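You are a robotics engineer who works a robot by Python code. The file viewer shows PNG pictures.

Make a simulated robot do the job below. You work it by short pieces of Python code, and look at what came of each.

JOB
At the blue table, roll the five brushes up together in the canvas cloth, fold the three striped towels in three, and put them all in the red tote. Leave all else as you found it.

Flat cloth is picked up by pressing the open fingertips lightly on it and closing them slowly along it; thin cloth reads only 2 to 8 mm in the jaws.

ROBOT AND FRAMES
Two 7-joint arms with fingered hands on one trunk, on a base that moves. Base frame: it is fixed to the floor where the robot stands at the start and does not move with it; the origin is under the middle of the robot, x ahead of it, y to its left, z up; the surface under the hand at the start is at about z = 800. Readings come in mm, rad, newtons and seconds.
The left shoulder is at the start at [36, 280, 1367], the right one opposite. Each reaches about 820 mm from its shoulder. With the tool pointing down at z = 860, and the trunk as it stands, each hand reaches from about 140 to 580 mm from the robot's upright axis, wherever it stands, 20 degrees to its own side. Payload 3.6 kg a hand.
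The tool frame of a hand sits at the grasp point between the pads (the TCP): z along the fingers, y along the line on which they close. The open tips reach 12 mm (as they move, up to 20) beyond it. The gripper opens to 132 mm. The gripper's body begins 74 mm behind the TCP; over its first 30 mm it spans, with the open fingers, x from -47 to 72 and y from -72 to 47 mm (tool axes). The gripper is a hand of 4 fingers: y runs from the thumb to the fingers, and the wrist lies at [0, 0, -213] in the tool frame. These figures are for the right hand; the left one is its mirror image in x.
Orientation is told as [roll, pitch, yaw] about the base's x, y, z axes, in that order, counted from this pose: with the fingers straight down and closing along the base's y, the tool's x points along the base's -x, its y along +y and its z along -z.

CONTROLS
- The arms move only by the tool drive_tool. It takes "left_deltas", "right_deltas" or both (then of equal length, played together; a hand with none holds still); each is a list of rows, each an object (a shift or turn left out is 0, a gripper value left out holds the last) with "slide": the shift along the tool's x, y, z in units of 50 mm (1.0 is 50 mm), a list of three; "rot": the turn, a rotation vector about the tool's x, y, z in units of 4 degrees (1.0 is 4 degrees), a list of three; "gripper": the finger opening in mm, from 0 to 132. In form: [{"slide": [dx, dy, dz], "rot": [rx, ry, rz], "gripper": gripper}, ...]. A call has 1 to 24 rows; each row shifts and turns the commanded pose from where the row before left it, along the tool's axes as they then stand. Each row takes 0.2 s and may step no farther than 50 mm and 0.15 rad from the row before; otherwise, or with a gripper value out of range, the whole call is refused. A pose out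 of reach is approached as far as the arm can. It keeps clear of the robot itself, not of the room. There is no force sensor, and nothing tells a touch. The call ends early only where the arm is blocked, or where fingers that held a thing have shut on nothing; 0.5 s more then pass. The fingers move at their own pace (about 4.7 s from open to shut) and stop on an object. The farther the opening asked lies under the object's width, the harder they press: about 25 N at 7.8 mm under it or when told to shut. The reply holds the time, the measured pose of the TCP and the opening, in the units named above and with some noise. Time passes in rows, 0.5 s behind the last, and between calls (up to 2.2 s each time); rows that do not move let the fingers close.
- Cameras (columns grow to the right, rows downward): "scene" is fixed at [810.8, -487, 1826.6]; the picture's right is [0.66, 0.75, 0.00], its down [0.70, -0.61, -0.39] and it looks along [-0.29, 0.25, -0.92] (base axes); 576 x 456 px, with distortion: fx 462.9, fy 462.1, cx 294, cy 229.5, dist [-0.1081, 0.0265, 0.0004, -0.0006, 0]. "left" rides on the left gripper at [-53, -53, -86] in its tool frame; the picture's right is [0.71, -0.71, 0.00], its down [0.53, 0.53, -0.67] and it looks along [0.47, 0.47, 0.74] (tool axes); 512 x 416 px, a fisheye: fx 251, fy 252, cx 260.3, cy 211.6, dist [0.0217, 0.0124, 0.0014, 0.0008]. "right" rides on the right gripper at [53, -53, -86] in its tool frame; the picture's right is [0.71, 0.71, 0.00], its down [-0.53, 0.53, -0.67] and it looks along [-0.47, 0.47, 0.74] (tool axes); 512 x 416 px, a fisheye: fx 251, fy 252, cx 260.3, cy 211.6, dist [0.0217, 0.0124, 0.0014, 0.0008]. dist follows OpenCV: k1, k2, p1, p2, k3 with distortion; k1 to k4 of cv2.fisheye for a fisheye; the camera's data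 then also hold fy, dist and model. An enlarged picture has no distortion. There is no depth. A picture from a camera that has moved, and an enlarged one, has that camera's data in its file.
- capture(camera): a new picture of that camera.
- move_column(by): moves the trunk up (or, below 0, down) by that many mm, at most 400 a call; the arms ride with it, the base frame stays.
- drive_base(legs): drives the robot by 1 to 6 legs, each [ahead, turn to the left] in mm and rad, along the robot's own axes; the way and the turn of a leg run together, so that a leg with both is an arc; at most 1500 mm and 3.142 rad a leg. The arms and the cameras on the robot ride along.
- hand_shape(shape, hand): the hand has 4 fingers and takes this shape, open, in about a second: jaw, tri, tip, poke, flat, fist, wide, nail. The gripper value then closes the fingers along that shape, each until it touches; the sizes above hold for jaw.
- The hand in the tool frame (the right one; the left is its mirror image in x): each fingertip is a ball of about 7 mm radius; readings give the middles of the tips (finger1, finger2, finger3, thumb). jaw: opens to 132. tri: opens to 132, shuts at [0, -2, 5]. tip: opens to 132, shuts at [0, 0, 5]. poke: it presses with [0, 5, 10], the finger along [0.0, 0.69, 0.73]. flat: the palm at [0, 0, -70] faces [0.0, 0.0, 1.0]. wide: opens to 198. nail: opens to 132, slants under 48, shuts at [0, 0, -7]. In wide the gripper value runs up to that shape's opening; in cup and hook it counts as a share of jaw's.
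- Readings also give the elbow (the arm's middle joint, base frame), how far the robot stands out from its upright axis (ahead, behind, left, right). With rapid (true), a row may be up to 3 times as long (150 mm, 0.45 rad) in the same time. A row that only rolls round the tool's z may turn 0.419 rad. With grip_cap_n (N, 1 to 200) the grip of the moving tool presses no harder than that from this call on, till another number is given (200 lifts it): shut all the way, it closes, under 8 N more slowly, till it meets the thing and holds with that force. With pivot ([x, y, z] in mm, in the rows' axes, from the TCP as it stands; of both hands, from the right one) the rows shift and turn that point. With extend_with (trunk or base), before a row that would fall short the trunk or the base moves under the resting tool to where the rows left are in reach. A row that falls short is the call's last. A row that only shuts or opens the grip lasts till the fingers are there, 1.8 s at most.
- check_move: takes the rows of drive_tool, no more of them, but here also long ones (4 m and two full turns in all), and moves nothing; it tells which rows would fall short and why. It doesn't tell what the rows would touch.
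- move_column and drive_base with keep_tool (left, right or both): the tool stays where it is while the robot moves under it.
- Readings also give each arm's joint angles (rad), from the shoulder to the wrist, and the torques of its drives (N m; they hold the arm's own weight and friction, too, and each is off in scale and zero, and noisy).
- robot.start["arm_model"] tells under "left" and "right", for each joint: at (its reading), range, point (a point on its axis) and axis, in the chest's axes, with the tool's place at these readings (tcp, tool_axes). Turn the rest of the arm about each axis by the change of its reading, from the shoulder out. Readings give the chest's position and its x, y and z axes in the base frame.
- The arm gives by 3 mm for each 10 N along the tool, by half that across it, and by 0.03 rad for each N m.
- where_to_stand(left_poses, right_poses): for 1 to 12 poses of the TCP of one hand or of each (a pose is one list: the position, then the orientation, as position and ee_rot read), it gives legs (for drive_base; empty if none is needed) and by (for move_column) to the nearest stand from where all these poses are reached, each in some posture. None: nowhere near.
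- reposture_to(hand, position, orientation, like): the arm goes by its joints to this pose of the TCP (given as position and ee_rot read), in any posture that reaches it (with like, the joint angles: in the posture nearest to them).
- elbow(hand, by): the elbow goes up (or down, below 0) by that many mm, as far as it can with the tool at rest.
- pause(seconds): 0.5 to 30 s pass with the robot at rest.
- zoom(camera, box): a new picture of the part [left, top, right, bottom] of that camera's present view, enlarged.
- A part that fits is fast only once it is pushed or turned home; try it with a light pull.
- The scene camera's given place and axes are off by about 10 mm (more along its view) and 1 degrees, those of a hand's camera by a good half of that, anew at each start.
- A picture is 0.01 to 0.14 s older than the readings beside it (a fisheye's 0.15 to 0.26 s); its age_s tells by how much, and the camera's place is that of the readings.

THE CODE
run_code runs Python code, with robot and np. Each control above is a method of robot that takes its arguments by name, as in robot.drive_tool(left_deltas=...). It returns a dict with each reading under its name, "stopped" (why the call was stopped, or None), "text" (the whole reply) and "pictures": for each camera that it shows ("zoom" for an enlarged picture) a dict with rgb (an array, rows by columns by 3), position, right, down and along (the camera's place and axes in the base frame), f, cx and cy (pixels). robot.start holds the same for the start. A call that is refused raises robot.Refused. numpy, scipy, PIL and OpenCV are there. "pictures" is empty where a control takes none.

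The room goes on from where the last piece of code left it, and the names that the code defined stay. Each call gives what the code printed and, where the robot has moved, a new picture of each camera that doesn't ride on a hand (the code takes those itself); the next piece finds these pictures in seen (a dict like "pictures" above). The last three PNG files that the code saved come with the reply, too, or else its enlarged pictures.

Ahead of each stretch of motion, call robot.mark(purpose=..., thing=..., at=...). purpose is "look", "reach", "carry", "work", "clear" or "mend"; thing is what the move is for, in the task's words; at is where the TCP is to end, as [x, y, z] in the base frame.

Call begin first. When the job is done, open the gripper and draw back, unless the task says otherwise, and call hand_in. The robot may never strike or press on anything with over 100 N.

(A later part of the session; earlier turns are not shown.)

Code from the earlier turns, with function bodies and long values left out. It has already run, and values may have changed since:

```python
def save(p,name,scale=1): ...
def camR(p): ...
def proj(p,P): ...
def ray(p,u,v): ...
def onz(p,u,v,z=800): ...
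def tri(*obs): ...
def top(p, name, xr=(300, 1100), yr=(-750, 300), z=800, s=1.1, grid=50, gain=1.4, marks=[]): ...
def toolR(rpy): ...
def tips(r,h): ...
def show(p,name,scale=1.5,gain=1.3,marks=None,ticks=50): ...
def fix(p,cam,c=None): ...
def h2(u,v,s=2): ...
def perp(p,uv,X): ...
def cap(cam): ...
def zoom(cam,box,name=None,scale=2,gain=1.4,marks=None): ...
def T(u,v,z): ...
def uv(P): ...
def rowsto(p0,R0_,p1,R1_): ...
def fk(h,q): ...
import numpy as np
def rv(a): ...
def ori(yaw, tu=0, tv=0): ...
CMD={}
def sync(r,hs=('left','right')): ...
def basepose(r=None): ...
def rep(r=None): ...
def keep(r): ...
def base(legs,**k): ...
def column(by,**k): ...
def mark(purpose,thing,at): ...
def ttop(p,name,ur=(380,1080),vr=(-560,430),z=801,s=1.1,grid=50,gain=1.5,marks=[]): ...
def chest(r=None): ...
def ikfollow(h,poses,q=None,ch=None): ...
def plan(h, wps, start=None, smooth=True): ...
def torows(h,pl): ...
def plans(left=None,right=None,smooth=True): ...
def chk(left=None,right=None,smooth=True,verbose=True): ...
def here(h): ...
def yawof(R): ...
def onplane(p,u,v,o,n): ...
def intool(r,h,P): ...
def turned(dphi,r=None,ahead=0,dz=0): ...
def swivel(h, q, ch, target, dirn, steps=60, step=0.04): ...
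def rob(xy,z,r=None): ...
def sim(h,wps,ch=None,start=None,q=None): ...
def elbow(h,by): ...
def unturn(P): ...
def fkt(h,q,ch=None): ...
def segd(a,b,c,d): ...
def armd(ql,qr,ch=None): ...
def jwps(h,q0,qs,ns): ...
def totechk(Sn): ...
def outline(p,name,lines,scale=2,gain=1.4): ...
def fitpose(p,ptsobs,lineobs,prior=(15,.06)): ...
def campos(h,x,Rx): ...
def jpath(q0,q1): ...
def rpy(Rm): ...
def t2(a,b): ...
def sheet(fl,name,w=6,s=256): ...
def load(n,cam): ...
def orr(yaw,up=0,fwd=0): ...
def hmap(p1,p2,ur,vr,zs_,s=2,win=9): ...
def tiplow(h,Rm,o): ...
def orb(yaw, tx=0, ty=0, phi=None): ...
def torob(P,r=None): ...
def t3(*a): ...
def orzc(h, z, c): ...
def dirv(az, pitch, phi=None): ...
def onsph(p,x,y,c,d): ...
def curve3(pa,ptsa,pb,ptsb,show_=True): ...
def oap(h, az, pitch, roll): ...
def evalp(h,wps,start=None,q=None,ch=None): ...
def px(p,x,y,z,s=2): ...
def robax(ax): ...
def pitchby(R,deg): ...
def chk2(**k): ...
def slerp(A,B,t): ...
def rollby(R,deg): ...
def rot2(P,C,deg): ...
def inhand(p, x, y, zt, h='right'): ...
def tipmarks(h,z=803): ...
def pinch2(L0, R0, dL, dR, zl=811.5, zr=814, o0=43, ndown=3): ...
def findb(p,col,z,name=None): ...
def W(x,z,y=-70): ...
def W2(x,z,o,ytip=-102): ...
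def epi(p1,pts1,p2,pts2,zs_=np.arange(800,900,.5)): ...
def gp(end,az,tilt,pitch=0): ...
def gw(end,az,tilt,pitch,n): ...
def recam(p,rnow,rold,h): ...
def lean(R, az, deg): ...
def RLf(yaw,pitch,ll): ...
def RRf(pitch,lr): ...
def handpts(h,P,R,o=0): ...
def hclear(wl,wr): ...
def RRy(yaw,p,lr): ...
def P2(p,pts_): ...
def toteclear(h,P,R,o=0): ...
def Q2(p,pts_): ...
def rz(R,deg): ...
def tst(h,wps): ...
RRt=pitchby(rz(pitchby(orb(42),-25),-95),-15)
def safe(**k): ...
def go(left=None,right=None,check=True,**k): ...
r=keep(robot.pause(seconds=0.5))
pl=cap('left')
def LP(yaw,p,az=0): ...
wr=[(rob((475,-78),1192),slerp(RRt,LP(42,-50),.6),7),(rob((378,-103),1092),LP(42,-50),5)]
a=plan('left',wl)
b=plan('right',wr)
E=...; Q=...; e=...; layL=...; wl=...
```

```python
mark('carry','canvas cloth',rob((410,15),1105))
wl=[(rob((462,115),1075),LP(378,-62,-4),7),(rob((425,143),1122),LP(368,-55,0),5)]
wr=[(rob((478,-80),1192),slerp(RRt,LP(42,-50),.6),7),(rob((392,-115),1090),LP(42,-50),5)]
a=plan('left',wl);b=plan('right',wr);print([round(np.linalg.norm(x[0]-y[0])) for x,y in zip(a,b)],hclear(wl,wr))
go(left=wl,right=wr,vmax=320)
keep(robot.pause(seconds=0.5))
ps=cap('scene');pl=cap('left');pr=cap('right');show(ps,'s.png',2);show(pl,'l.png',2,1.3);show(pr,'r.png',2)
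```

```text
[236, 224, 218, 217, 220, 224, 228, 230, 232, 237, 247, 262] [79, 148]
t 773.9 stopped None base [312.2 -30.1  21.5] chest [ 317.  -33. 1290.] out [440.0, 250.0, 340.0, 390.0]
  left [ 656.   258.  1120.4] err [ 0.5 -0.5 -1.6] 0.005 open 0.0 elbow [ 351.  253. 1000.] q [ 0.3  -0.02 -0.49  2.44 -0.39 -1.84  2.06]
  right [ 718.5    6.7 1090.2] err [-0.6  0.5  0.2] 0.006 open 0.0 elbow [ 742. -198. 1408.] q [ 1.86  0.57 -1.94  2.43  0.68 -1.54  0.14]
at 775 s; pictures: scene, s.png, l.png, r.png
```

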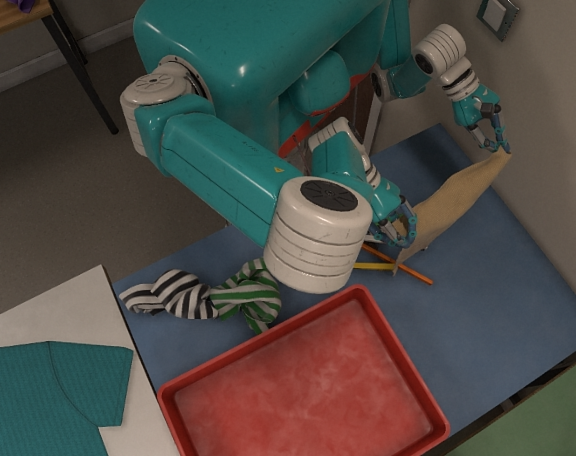

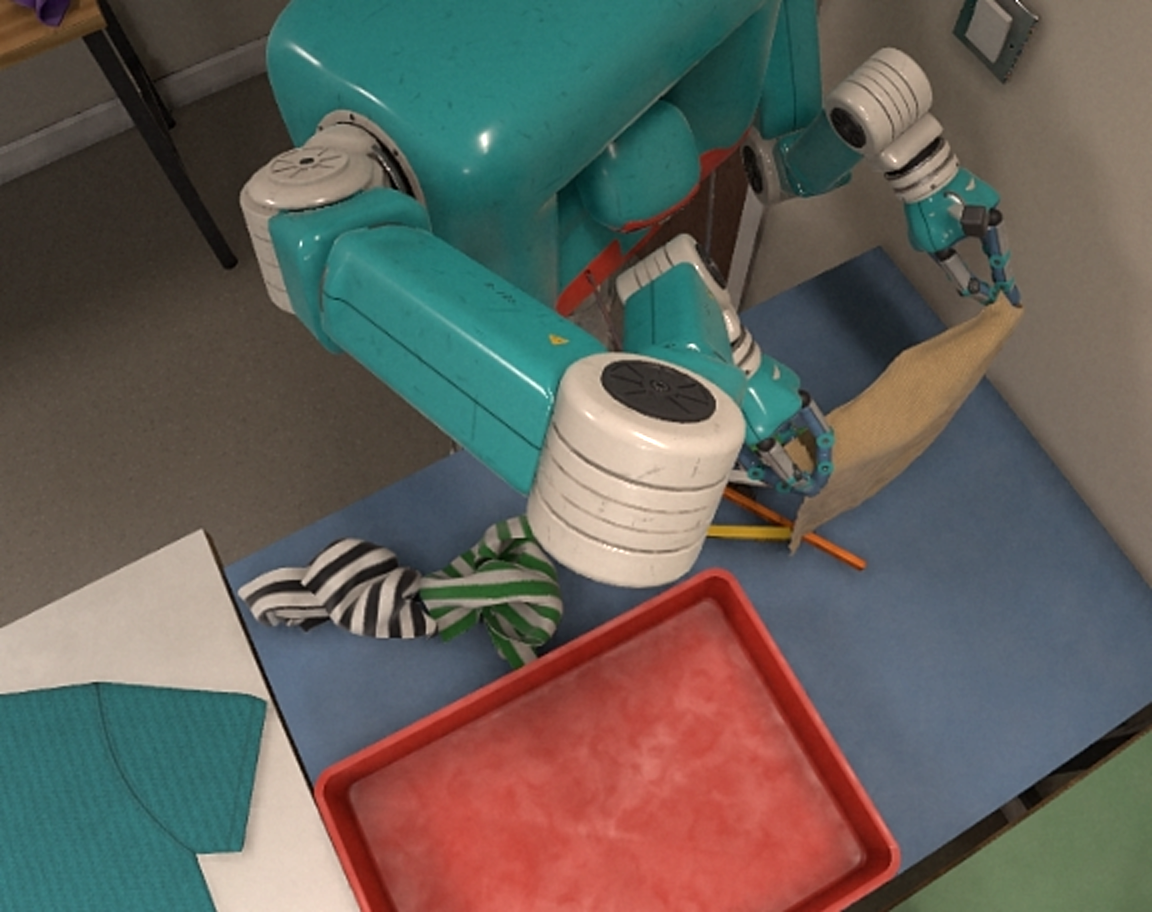

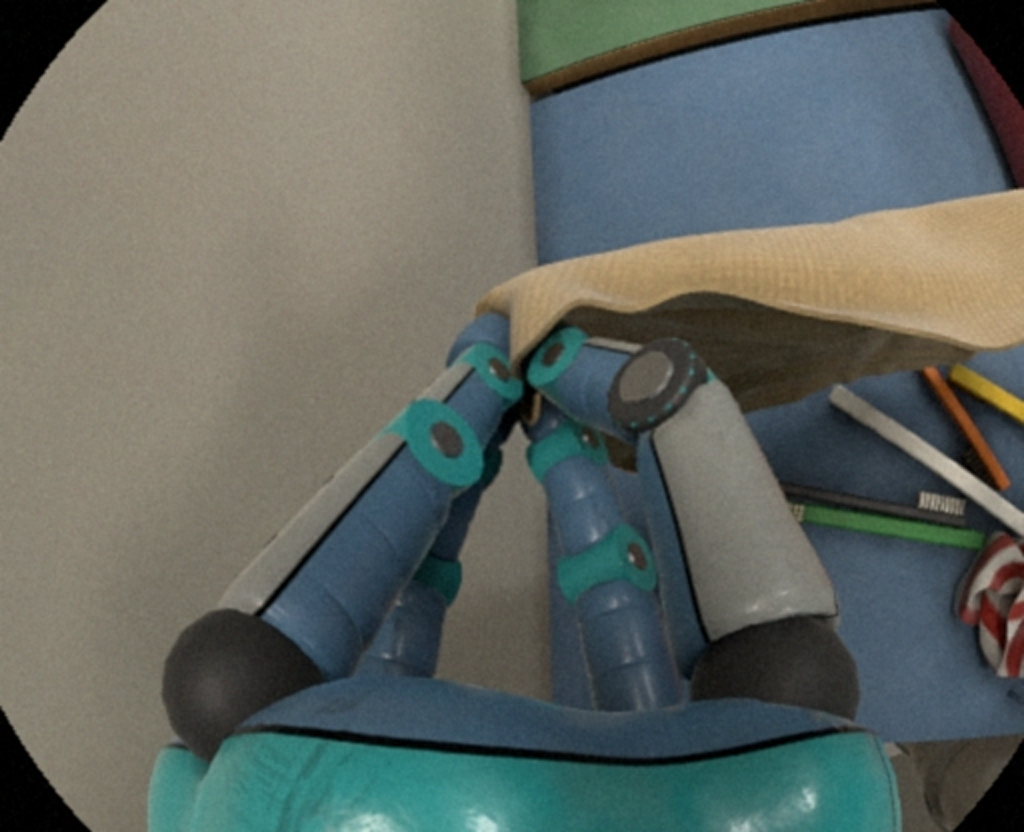

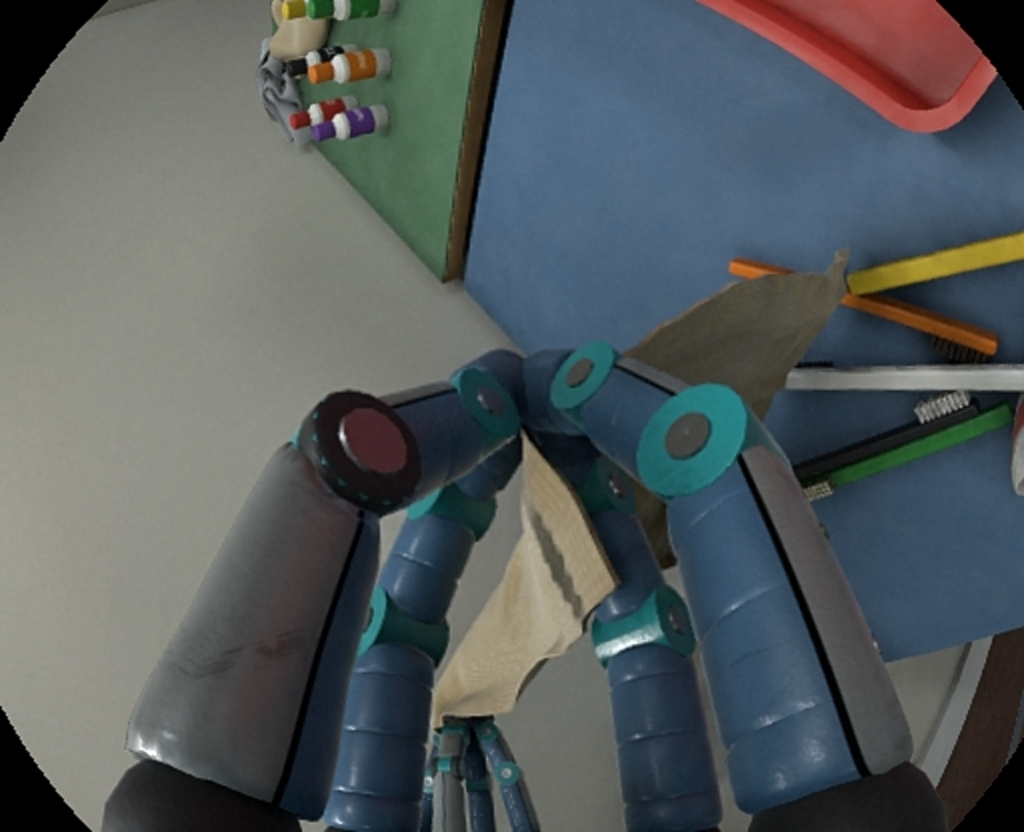

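```python
t3((ps,792,553),(pr,847,250))
t3((pl,632,471),(pr,668,566))
t3((pl,975,352),(pr,800,368))
zl=zoom('left',[280,90,512,290],'z2.png',2,1.6);zr=zoom('right',[290,110,450,300],'z3.png',2,1.4);zs1=zoom('scene',[380,140,520,290],'z1.png',2,1.2)
```

```text
uv [722.  54. 805.] rob [412. -72. 805.] [0.9, 0.9]
uv [648. 294. 916.] rob [431. 179. 916.] [1.6, 1.6]
uv [695.  79. 909.] rob [396. -39. 909.] [2.1, 2.1]
at 779 s; pictures: z2.png, z3.png, z1.png
```

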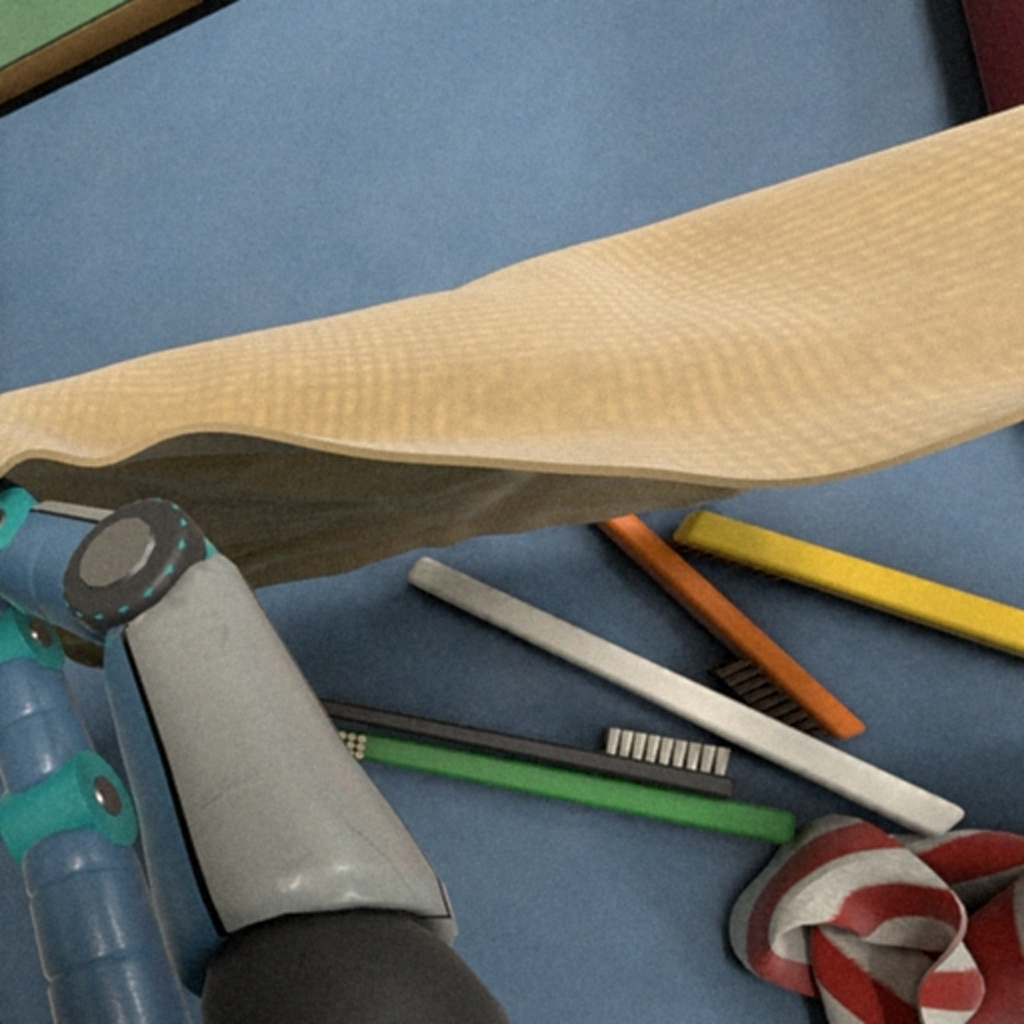

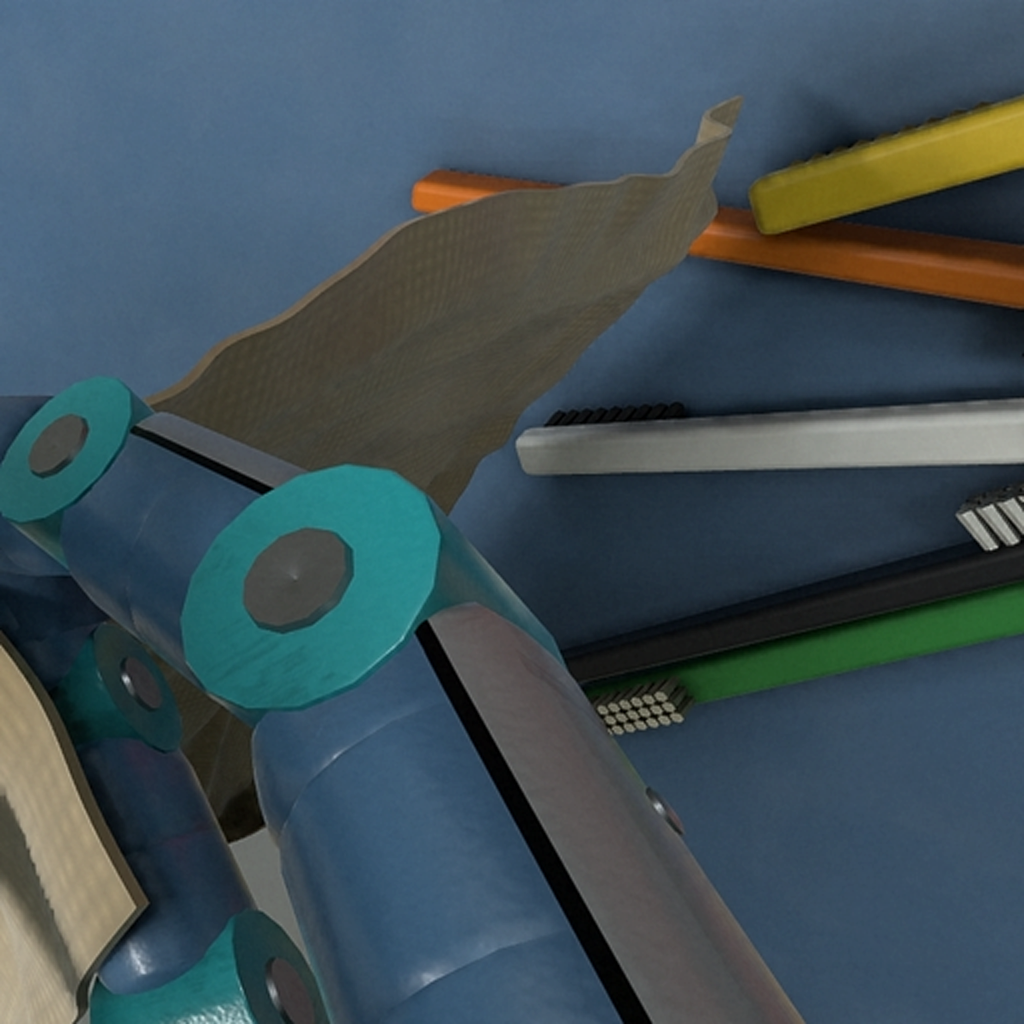

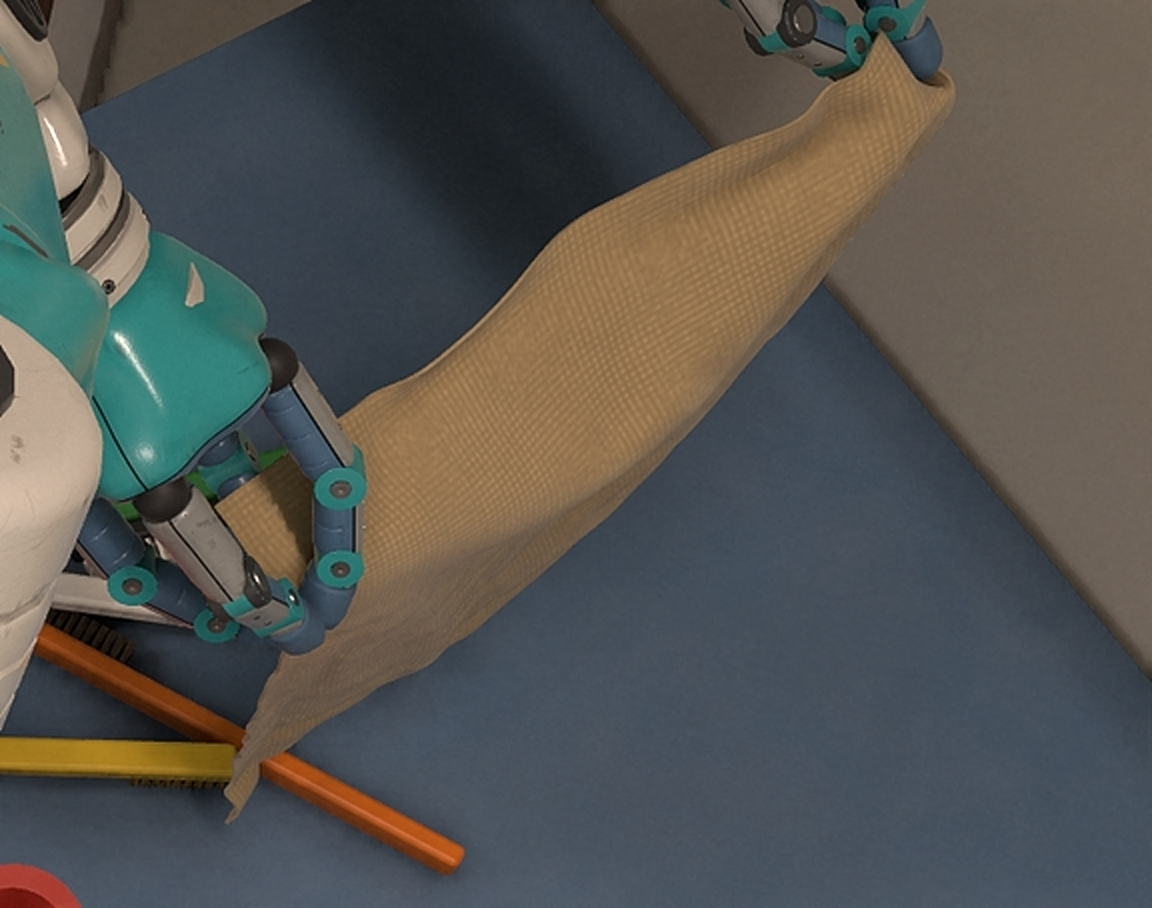

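```python
_=epi(zl,[(255,587),(360,570),(430,547),(530,527),(640,510),(740,492)],zr,[(742,97),(725,150),(715,215),(690,255),(640,295),(560,375),(525,410),(515,440),(480,460),(450,510),(380,600)],np.arange(800,950,.5))
print('C along scene ray');
for z in (805,825,845,865): print(z,np.round(torob(px(zs1,228,823,z))),np.round(torob(px(zr,742,97,z))))
print('side edge');_=epi(zr,[(150,400),(230,338),(410,222),(510,190),(660,175),(700,140)],zs1,[(290,655),(262,700),(243,750),(225,790),(228,823)],np.arange(800,1100,1.))
```

```text
[455. 104. 802.] 1.0
[440.  55. 800.] 12.6
[435.  23. 804.] 0.1
[419.   2. 864.] 0.3
[410. -39. 840.] 0.1
[401. -61. 852.] 0.3
C along scene ray
805 [410. -75. 805.] [417. -76. 805.]
825 [410. -82. 825.] [412. -82. 825.]
845 [411. -90. 845.] [407. -88. 845.]
865 [411. -97. 865.] [402. -94. 865.]
side edge
[ 399. -111. 1054.] 3.3
[ 399. -113. 1040.] 0.9
[ 401. -113. 1000.] 0.9
[ 402. -107.  968.] 0.4
[401. -89. 900.] 0.3
[402. -90. 880.] 0.3
at 779 s; pictures: none, as the robot has not moved
```

```python
mark('carry','canvas cloth',rob((658,-25),845))
wl=[(rob((405,132),1100),LP(368,-50,0),3),(rob((426,130),1083),LP(368,-50,0),2),(rob((462,126),1060),LP(368,-50,0),2),(rob((522,120),1012),LP(368,-51,-2),2),(rob((588,114),949),LP(368,-53,-5),3),(rob((640,108),889),LP(368,-54,-7),3),(rob((684,104),848),LP(368,-53,-8),3)]
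wr=[(rob((371,-126),1080),LP(42,-48),3),(rob((391,-128),1062),LP(42,-46),2),(rob((424,-132),1040),LP(42,-44),2),(rob((480,-138),995),LP(42,-42,-2),2),(rob((541,-144),936),LP(42,-40,-4),3),(rob((590,-150),878),LP(42,-37,-5),3),(rob((632,-154),834),LP(42,-35,-6),3)]
tst('left',wl);tst('right',wr);print(hclear(wl,wr),[toteclear('right',w[0],w[1]) for w in wr])
a=plan('left',wl);b=plan('right',wr);print([round(np.linalg.norm(x[0]-y[0])) for x,y in zip(a,b)])
def wallclear(h,P,R,o=0):
    A_,ra=handpts(h,P,R,o);return round(min(415-uv(a_)[1]-r_ for a_,r_ in zip(A_,ra))),round(min(a_[2]-r_-801 for a_,r_ in zip(A_,ra)))
print([wallclear('left',w[0],w[1],30) for w in wl[-2:]],wallclear('right',wr[-1][0],wr[-1][1],35))
```

```text
left q [ 0.8  -0.04 -0.31  0.54 -0.25 -0.41  2.35] elbow vmax 284 zmin 995 rob [ 266.  222. 1089.] err 0.0 ['every row is in reach']
right q [ 1.32  0.23 -2.12  0.82  1.07 -0.56 -0.69] elbow vmax -155 zmin 1203 rob [ 336. -266. 1203.] err 0.0 ['every row is in reach']
[148, 148, 148, 149, 151, 152, 153] [169, 151, 131, 89, 41, 29, -5]
[262, 261, 261, 261, 261, 261, 262, 262, 262, 262, 262, 263, 263, 263, 263, 263, 263, 264]
[(50, 47), (37, 7)] (302, 10)
at 779 s; pictures: scene
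```

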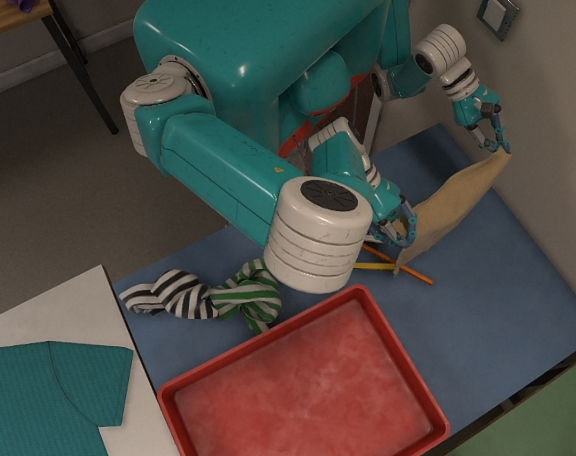

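```python
for yaw,p,az,ln in ((42,-35,-6,0),(60,-35,-10,0),(60,-35,-10,10),(75,-35,-10,8),(50,-35,-10,15)):
    R_=lean(LP(yaw,p,az),90,ln);w=(rob((632,-146),836),R_,3)
    print(yaw,p,az,ln,toteclear('right',w[0],R_),toteclear('right',rob((680,-150),836),R_,35),wallclear('right',w[0],R_,35));tst('right',wr[:-1]+[w,(rob((680,-150),838),R_,3)])
```

```text
42 -35 -6 0 3 15 (295, 12)
right q [ 1.15 -0.03 -1.98  0.09  1.64 -0.54 -1.53] elbow vmax -109 zmin 1143 rob [ 297. -202. 1143.] err 19.2 ['right hand would fall short: row 21 (row 21: the arm is stretched; short by 10.0 mm and 0.0 rad; the last pose is in reach with the trunk moved by -150.0 mm; with extend_']
60 -35 -10 0 17 29 (286, 10)
right q [ 1.17 -0.02 -1.99  0.21  1.53 -0.56 -1.66] elbow vmax -110 zmin 1149 rob [ 301. -204. 1149.] err 30.2 ['right hand would fall short: row 21 (row 21: the arm is stretched; short by 14.0 mm and 0.0 rad; the last pose is in reach with the trunk moved by -150.0 mm; with extend_']
60 -35 -10 10 35 46 (280, 6)
right q [ 1.13 -0.16 -2.02  0.03  1.46 -0.66 -1.75] elbow vmax -81 zmin 1127 rob [ 276. -167. 1133.] err 73.7 ['right hand would fall short: row 20, 21 (row 20: the arm is stretched; short by 12.0 mm and 0.0 rad; the last pose is in reach with the trunk moved by -50.0 mm; with exte']
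75 -35 -10 8 45 52 (279, 5)
right q [ 1.17 -0.08 -2.16  0.22  1.59 -0.64 -1.91] elbow vmax -97 zmin 1141 rob [ 292. -190. 1142.] err 67.9 ['right hand would fall short: row 20, 21 (row 20: the arm is stretched; short by 9.0 mm and 0.0 rad; the last pose is in reach with the trunk moved by -50.0 mm; with exten']
50 -35 -10 15 34 46 (278, 5)
right q [ 1.15 -0.14 -2.11  0.14  1.41 -0.73 -1.46] elbow vmax -89 zmin 1136 rob [ 281. -174. 1136.] err 63.8 ['right hand would fall short: row 19, 20, 21 (row 19: the arm is stretched; short by 5.0 mm and 0.0 rad; the last pose is in reach with the trunk moved by -200.0 mm; with ']
at 782 s; pictures: scene
```

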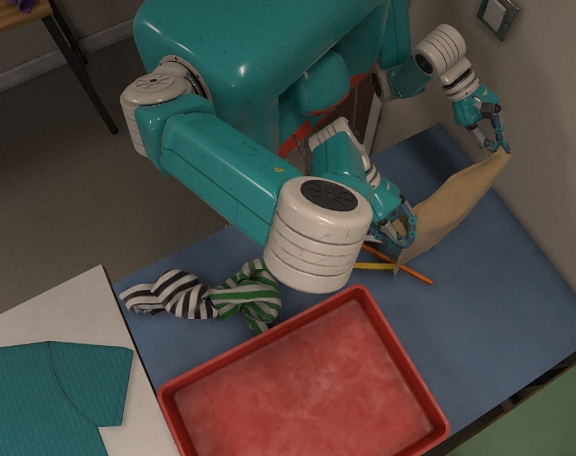

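```python
wl=[(rob((405,134),1100),LP(368,-50,0),3),(rob((426,132),1083),LP(368,-50,0),2),(rob((462,129),1060),LP(368,-50,0),2),(rob((522,124),1012),LP(368,-51,-2),2),(rob((588,118),949),LP(368,-53,-5),3),(rob((640,113),889),LP(368,-54,-7),3),(rob((682,109),850),LP(368,-54,-8),3)]
wr=[(rob((371,-124),1080),LP(42,-48),3),(rob((391,-126),1062),LP(42,-46),2),(rob((424,-129),1040),LP(44,-45),2),(rob((480,-134),995),LP(48,-44,-2),2),(rob((541,-140),936),LP(55,-43,-4),3),(rob((590,-145),880),LP(62,-42,-5),3),(rob((631,-148),840),LP(66,-42,-6),3)]
st=[(rob((675,-150),846),LP(66,-52,-4),3)]
tst('left',wl);tst('right',wr+st);print([toteclear('right',w[0],w[1],20) for w in wr+st],[wallclear('right',w[0],w[1],35) for w in wr[-1:]+st],wallclear('left',wl[-1][0],wl[-1][1],30))
```

```text
left q [ 0.76 -0.03 -0.3   0.61 -0.25 -0.42  2.34] elbow vmax 286 zmin 994 rob [ 259.  229. 1080.] err 0.0 ['every row is in reach']
right q [ 1.27  0.11 -2.29  0.63  0.62 -0.52 -0.62] elbow vmax -134 zmin 1175 rob [ 322. -239. 1175.] err 0.1 ['every row is in reach']
[164, 147, 127, 87, 39, 24, 19, 25] [(289, 9), (277, 8)] (33, 8)
at 782 s; pictures: scene
```

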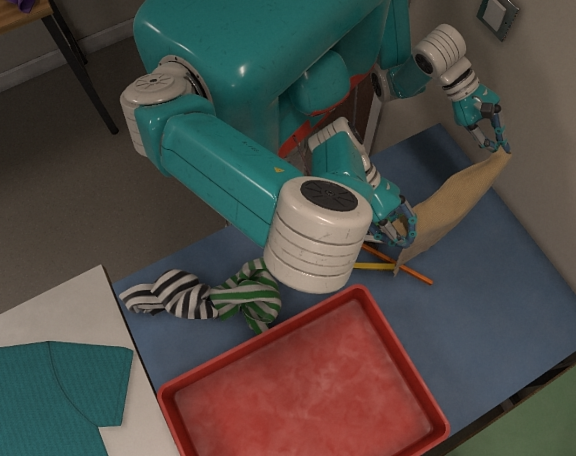

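```python
go(left=wl,right=wr)
ps=cap('scene');pl=cap('left');pr=cap('right');zs1=zoom('scene',[340,170,576,370],'z1.png',2,1.2);show(pl,'l.png',2,1.3);show(pr,'r.png',2)
```

```text
t 786.5 stopped None base [312.2 -30.1  21.5] chest [ 317.  -33. 1290.] out [700.0, 250.0, 350.0, 350.0]
  left [908.1 318.9 848.5] err [ 1.  -1.9 -1.5] 0.004 open 0.0 elbow [ 470.  272. 1079.] q [ 0.76 -0.05 -0.24  0.61 -0.26 -0.42  2.28]
  right [952.1  63.8 839.8] err [-1.5  0.9 -0.2] 0.003 open 0.0 elbow [ 725. -156. 1206.] q [ 1.33  0.24 -2.14  0.93  0.74 -0.64 -0.78]
at 787 s; pictures: scene, z1.png, l.png, r.png
```

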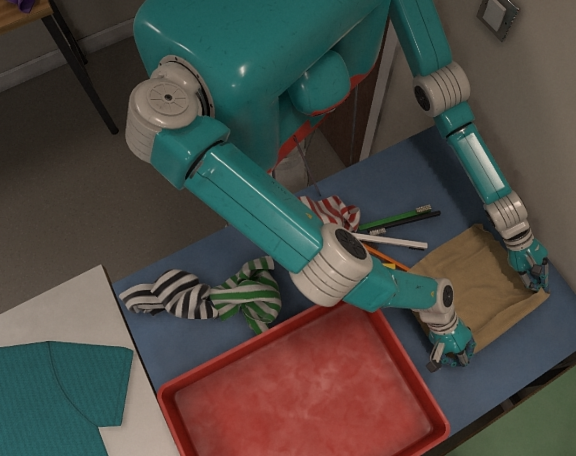

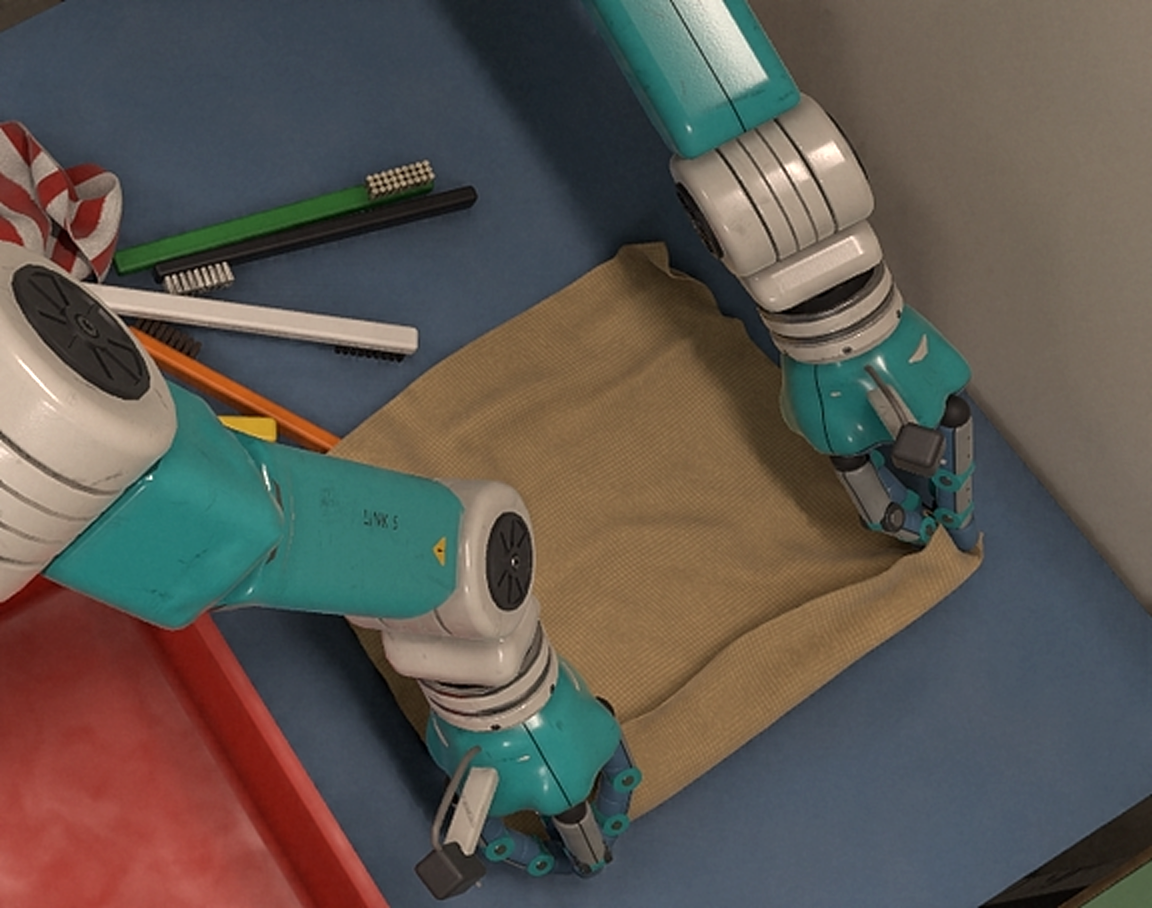

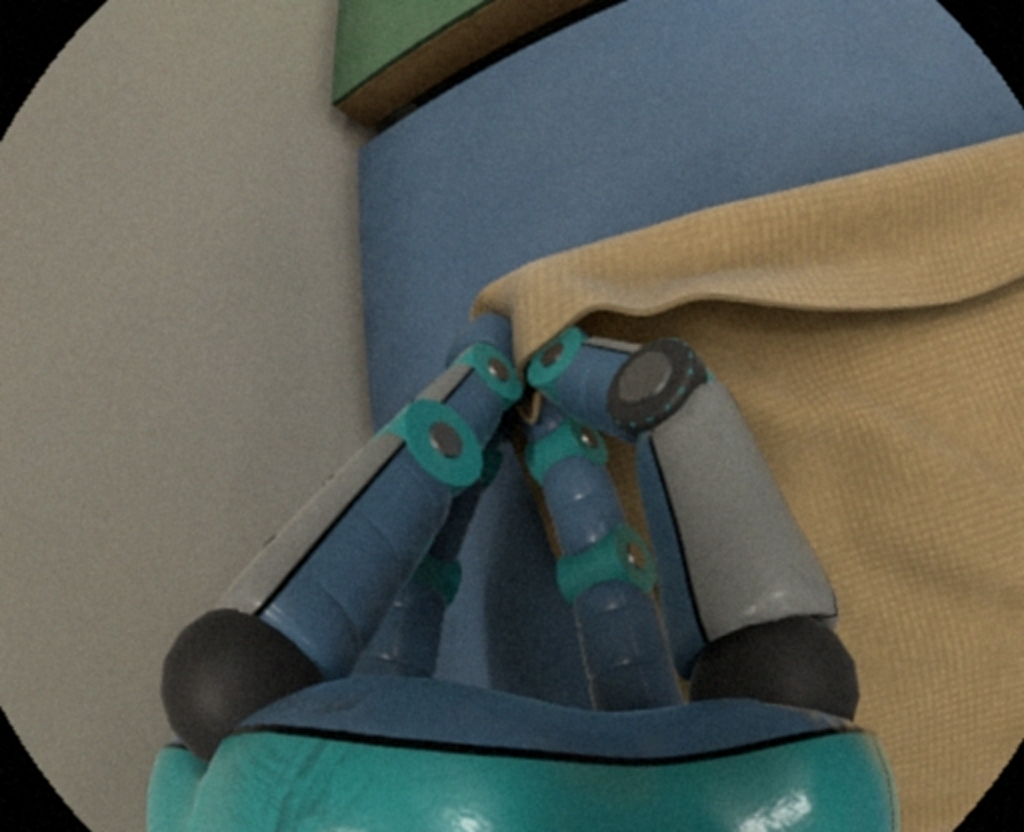

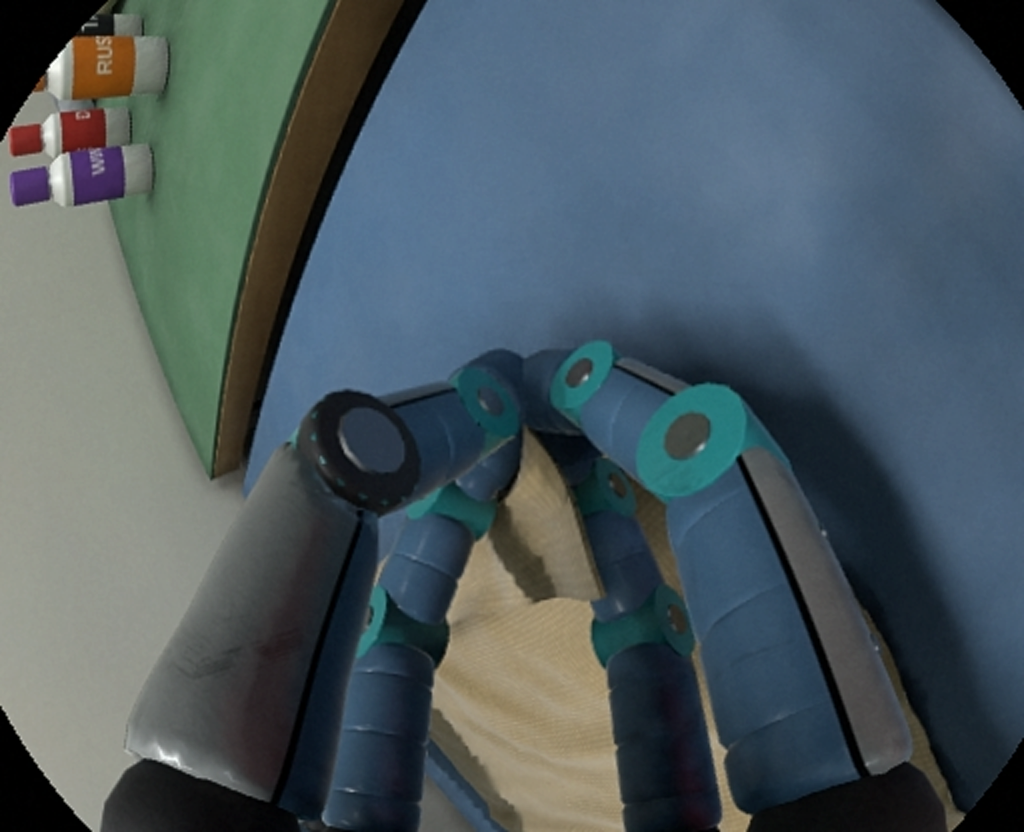

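```python
print('near edge',P2(zs1,[(330,452,816),(415,380,804),(620,248,804),(662,243,810)]))
mark('clear','canvas cloth',rob((690,-20),890))
wl=[(None,None,1,30),(rob((700,110),868),LP(368,-60,-8),2),(rob((712,110),900),LP(368,-66,-8),2)]
wr=[(None,None,1,34),(rob((660,-150),852),LP(66,-48,-5),2),(rob((690,-150),885),LP(66,-56,-4),2)]
print(wallclear('left',wl[-1][0],wl[-1][1],30),wallclear('left',wl[-2][0],wl[-2][1],30),[toteclear('right',w[0],w[1],34) for w in wr[1:]])
go(left=wl,right=wr)
ps=cap('scene');pl=cap('left');pr=cap('right');zs1=zoom('scene',[340,170,576,400],'z1.png',2,1.2);show(pl,'l.png',2,1.3);show(pr,'r.png',2)
```

```text
near edge [(427, -48), (440, 21), (485, 161), (501, 176)]
(22, 47) (26, 20) [28, 52]
t 789.6 stopped None base [312.2 -30.1  21.5] chest [ 318.  -33. 1290.] out [730.0, 250.0, 350.0, 350.0]
  left [936.3 330.9 897.9] err [ 1.6 -1.9 -2.1] 0.005 open 30.8 elbow [ 473.  269. 1082.] q [ 0.77 -0.07 -0.12  0.62 -0.61 -0.25  2.48]
  right [1007.9   83.3  883.3] err [-1.4  0.6 -1.7] 0.003 open 33.7 elbow [ 718. -149. 1197.] q [ 1.31  0.2  -2.13  0.77  0.45 -0.63 -0.62]
at 790 s; pictures: scene, z1.png, l.png, r.png
```

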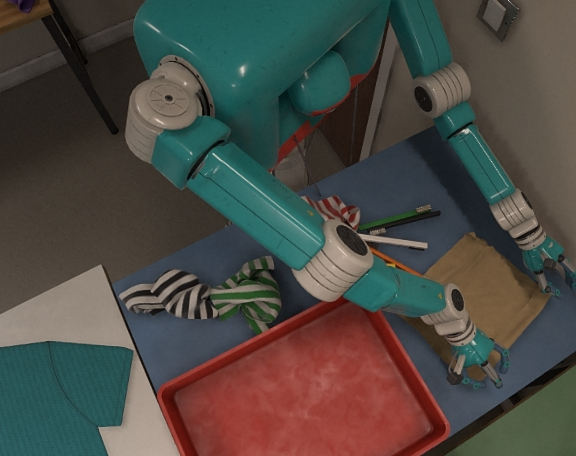

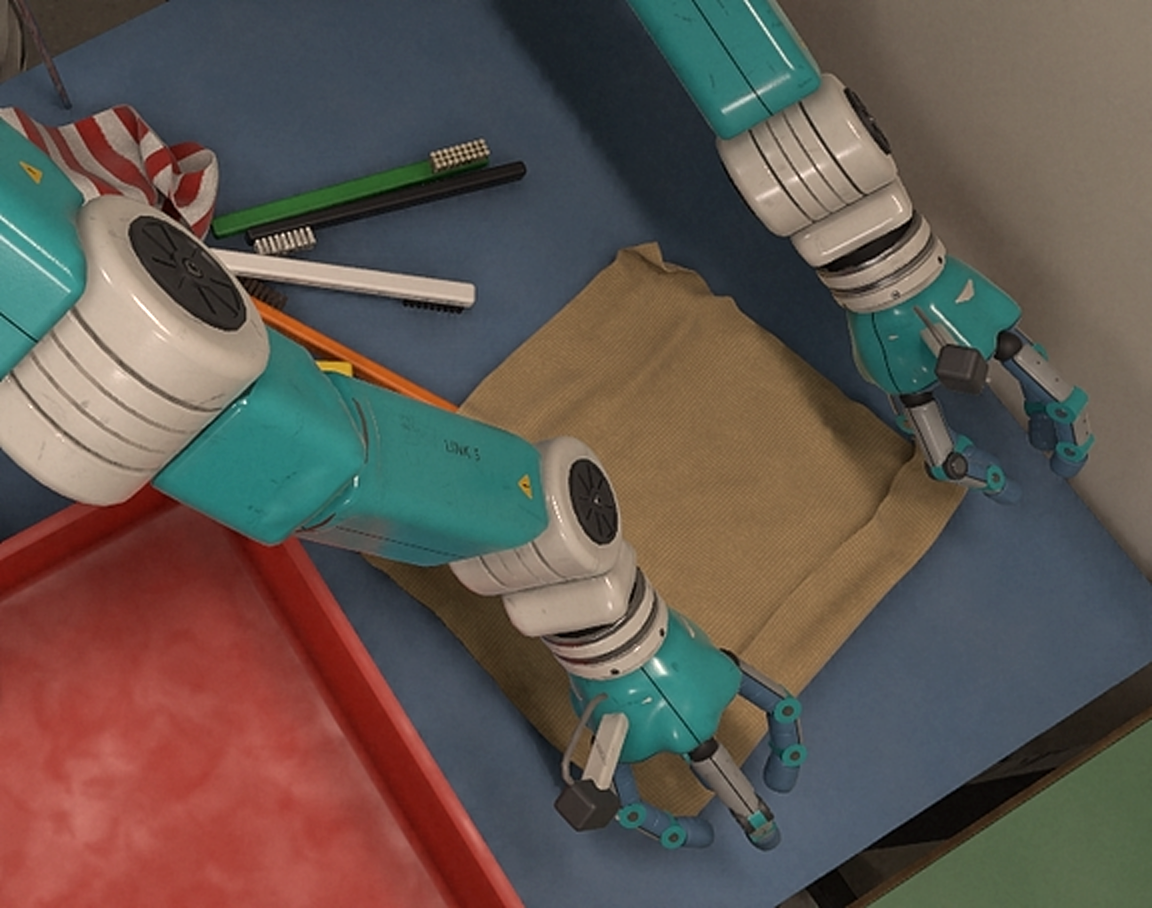

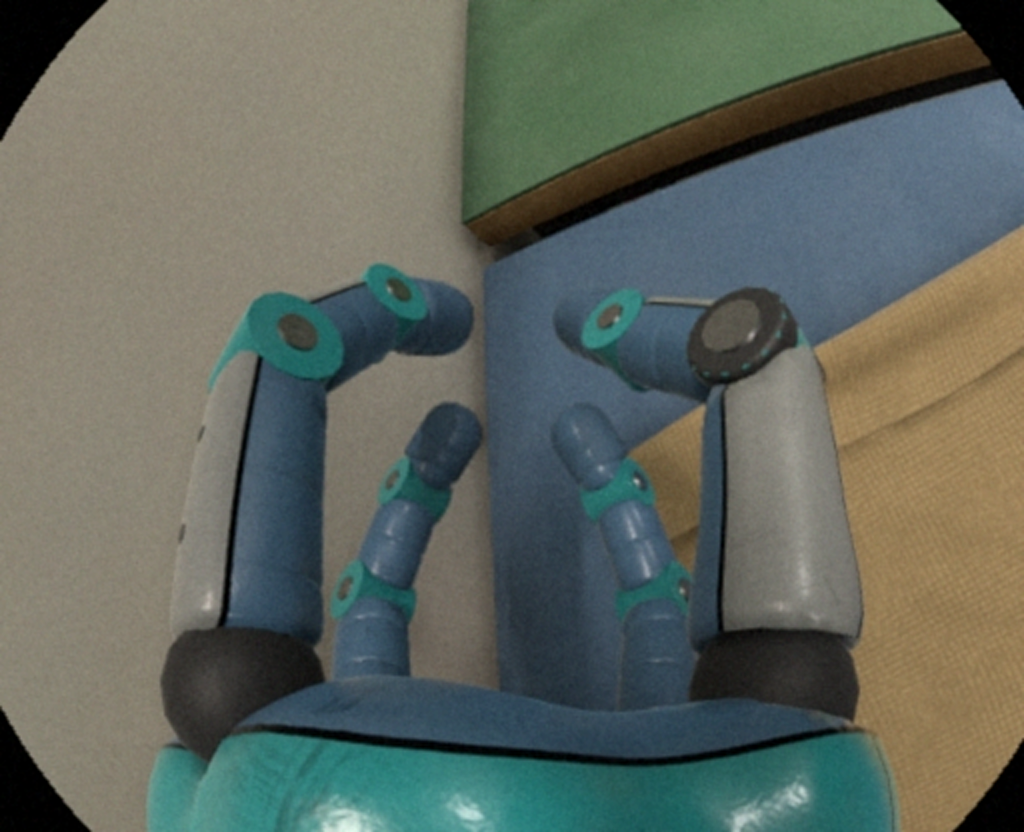

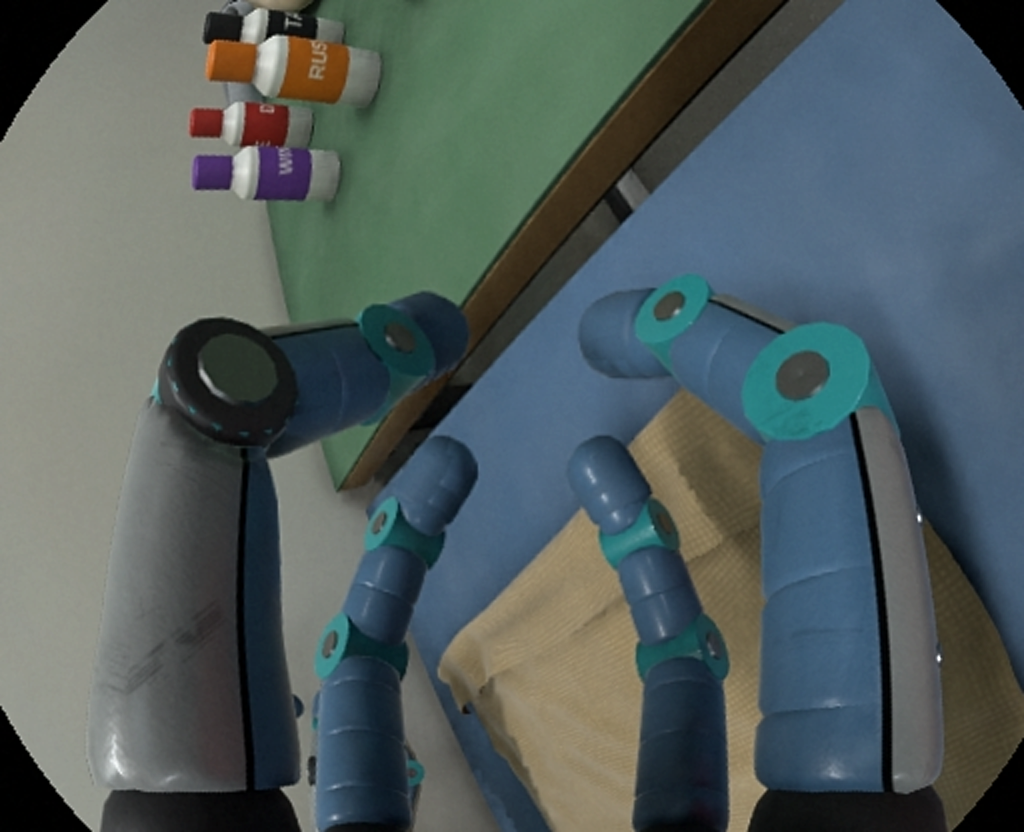

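```python
print('near edge',P2(zs1,[(460,412,816),(480,385,808),(545,330,804),(612,268,804),(620,250,806),(657,241,815)]))
print('right side',P2(zs1,[(365,556,804),(440,612,804),(500,690,804),(560,750,804),(690,815,812)]))
print('fold',P2(zs1,[(690,815,812),(800,692,812),(920,560,812),(965,490,812)]),'lip edge',P2(zs1,[(735,650,808),(830,550,808),(910,462,812)]))
print('left side',P2(zs1,[(700,275,804),(735,300,804),(850,400,804),(910,440,804)]))
for yaw in (125,35):
    R_=rz(pitchby(orb(yaw+10),10),-10);w=[(rob((470,-100),930),R_,12),(rob((445,-100),817),R_,4)]
    tst('right',w);print(toteclear('right',w[1][0],R_,40))
R_=rz(pitchby(orb(405),10),-10);tst('left',[(rob((500,140),930),R_,12),(rob((480,140),816),R_,4)])
```

```text
near edge [(464, -34), (464, -8), (475, 50), (485, 114), (483, 127), (497, 142)]
right side [(470, -141), (523, -140), (576, -156), (621, -162), (694, -148)]
fold [(694, -148), (708, -48), (725, 65), (726, 121)] lip edge [(668, -50), (682, 38), (692, 116)]
left side [(531, 146), (557, 145), (646, 132), (687, 133)]
right q [ 1.39  0.24 -2.1   1.03  2.08 -0.85 -2.91] elbow vmax -131 zmin 1227 rob [ 344. -264. 1227.] err 0.0 ['every row is in reach']
23
right q [ 1.26  0.3  -1.82  1.04  1.77 -1.01 -1.27] elbow vmax -157 zmin 1197 rob [ 335. -289. 1197.] err 0.0 ['every row is in reach']
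-7
left q [ 0.7  -0.15  0.07  0.88 -0.09 -1.7   2.42] elbow vmax 279 zmin 1038 rob [ 239.  205. 1067.] err 4.0 ['every row is in reach']
at 790 s; pictures: scene
```

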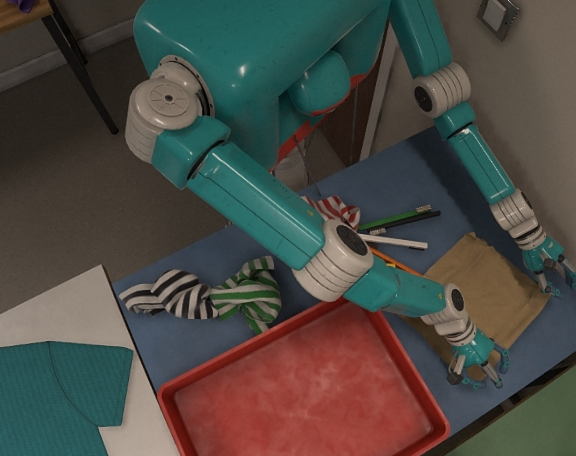

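```python
mark('reach','near edge of the canvas cloth',rob((468,0),817))
RLn=rz(pitchby(orb(405),10),-9);RRn=rz(pitchby(orb(-45),10),-7)
wl=[(rob((600,105),945),slerp(CMD['left'][1],RLn,.5),9,40),(rob((478,95),880),RLn,9)]
wr=[(rob((575,-125),950),slerp(CMD['right'][1],RRn,.5),9,40),(rob((450,-103),880),RRn,9)]
tst('left',wl);tst('right',wr)
a=plan('left',wl);b=plan('right',wr)
print(min(hclear([(uv(x[0]),x[1]) for x in a],[(uv(x[0]),x[1]) for x in b])),min(toteclear('right',uv(x[0]),x[1],40) for x in b),min(wallclear('left',uv(x[0]),x[1],40)[0] for x in a))
```

```text
left q [ 0.74 -0.23  0.04  1.02 -0.1  -1.89  2.51] elbow vmax 278 zmin 1058 rob [ 240.  179. 1077.] err 0.0 ['every row is in reach']
right q [ 1.2   0.42 -1.5   1.22  1.53 -1.27  0.35] elbow vmax -148 zmin 1199 rob [ 333. -327. 1199.] err 0.0 ['every row is in reach']
35 30 26
at 790 s; pictures: scene
```

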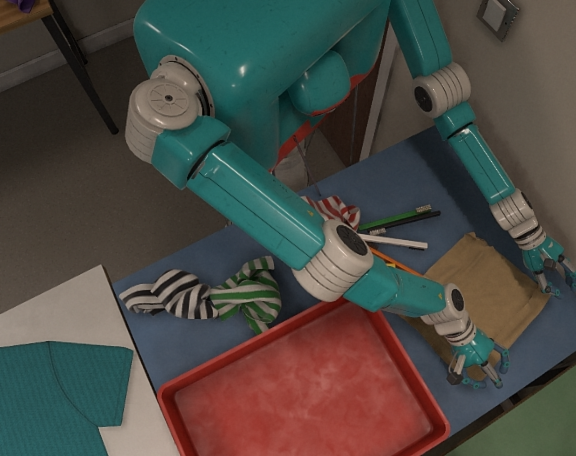

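```python
wl[-1]=(rob((478,95),868),RLn,9);wr[-1]=(rob((450,-103),868),RRn,9)
go(left=wl,right=wr)
ps=cap('scene');pl=cap('left');pr=cap('right');zs1=zoom('scene',[340,170,576,400],'z1.png',2,1.2);show(pl,'l.png',2,1.3,tipmarks('left'));show(pr,'r.png',2,1.1,tipmarks('right'))
```

```text
t 794.2 stopped None base [312.2 -30.1  21.5] chest [ 318.  -33. 1289.] out [600.0, 250.0, 360.0, 390.0]
  left [723.1 231.9 867.1] err [ 0.7 -1.3 -0.9] 0.006 open 40.5 elbow [ 470.  242. 1075.] q [ 0.74 -0.16 -0.09  0.98  0.05 -1.86  2.58]
  right [767.6  39.8 867.9] err [-1.2  1.1 -0.1] 0.008 open 39.1 elbow [ 738. -211. 1193.] q [ 1.19  0.41 -1.51  1.2   1.53 -1.25  0.34]
at 794 s; pictures: scene, z1.png, l.png, r.png
```

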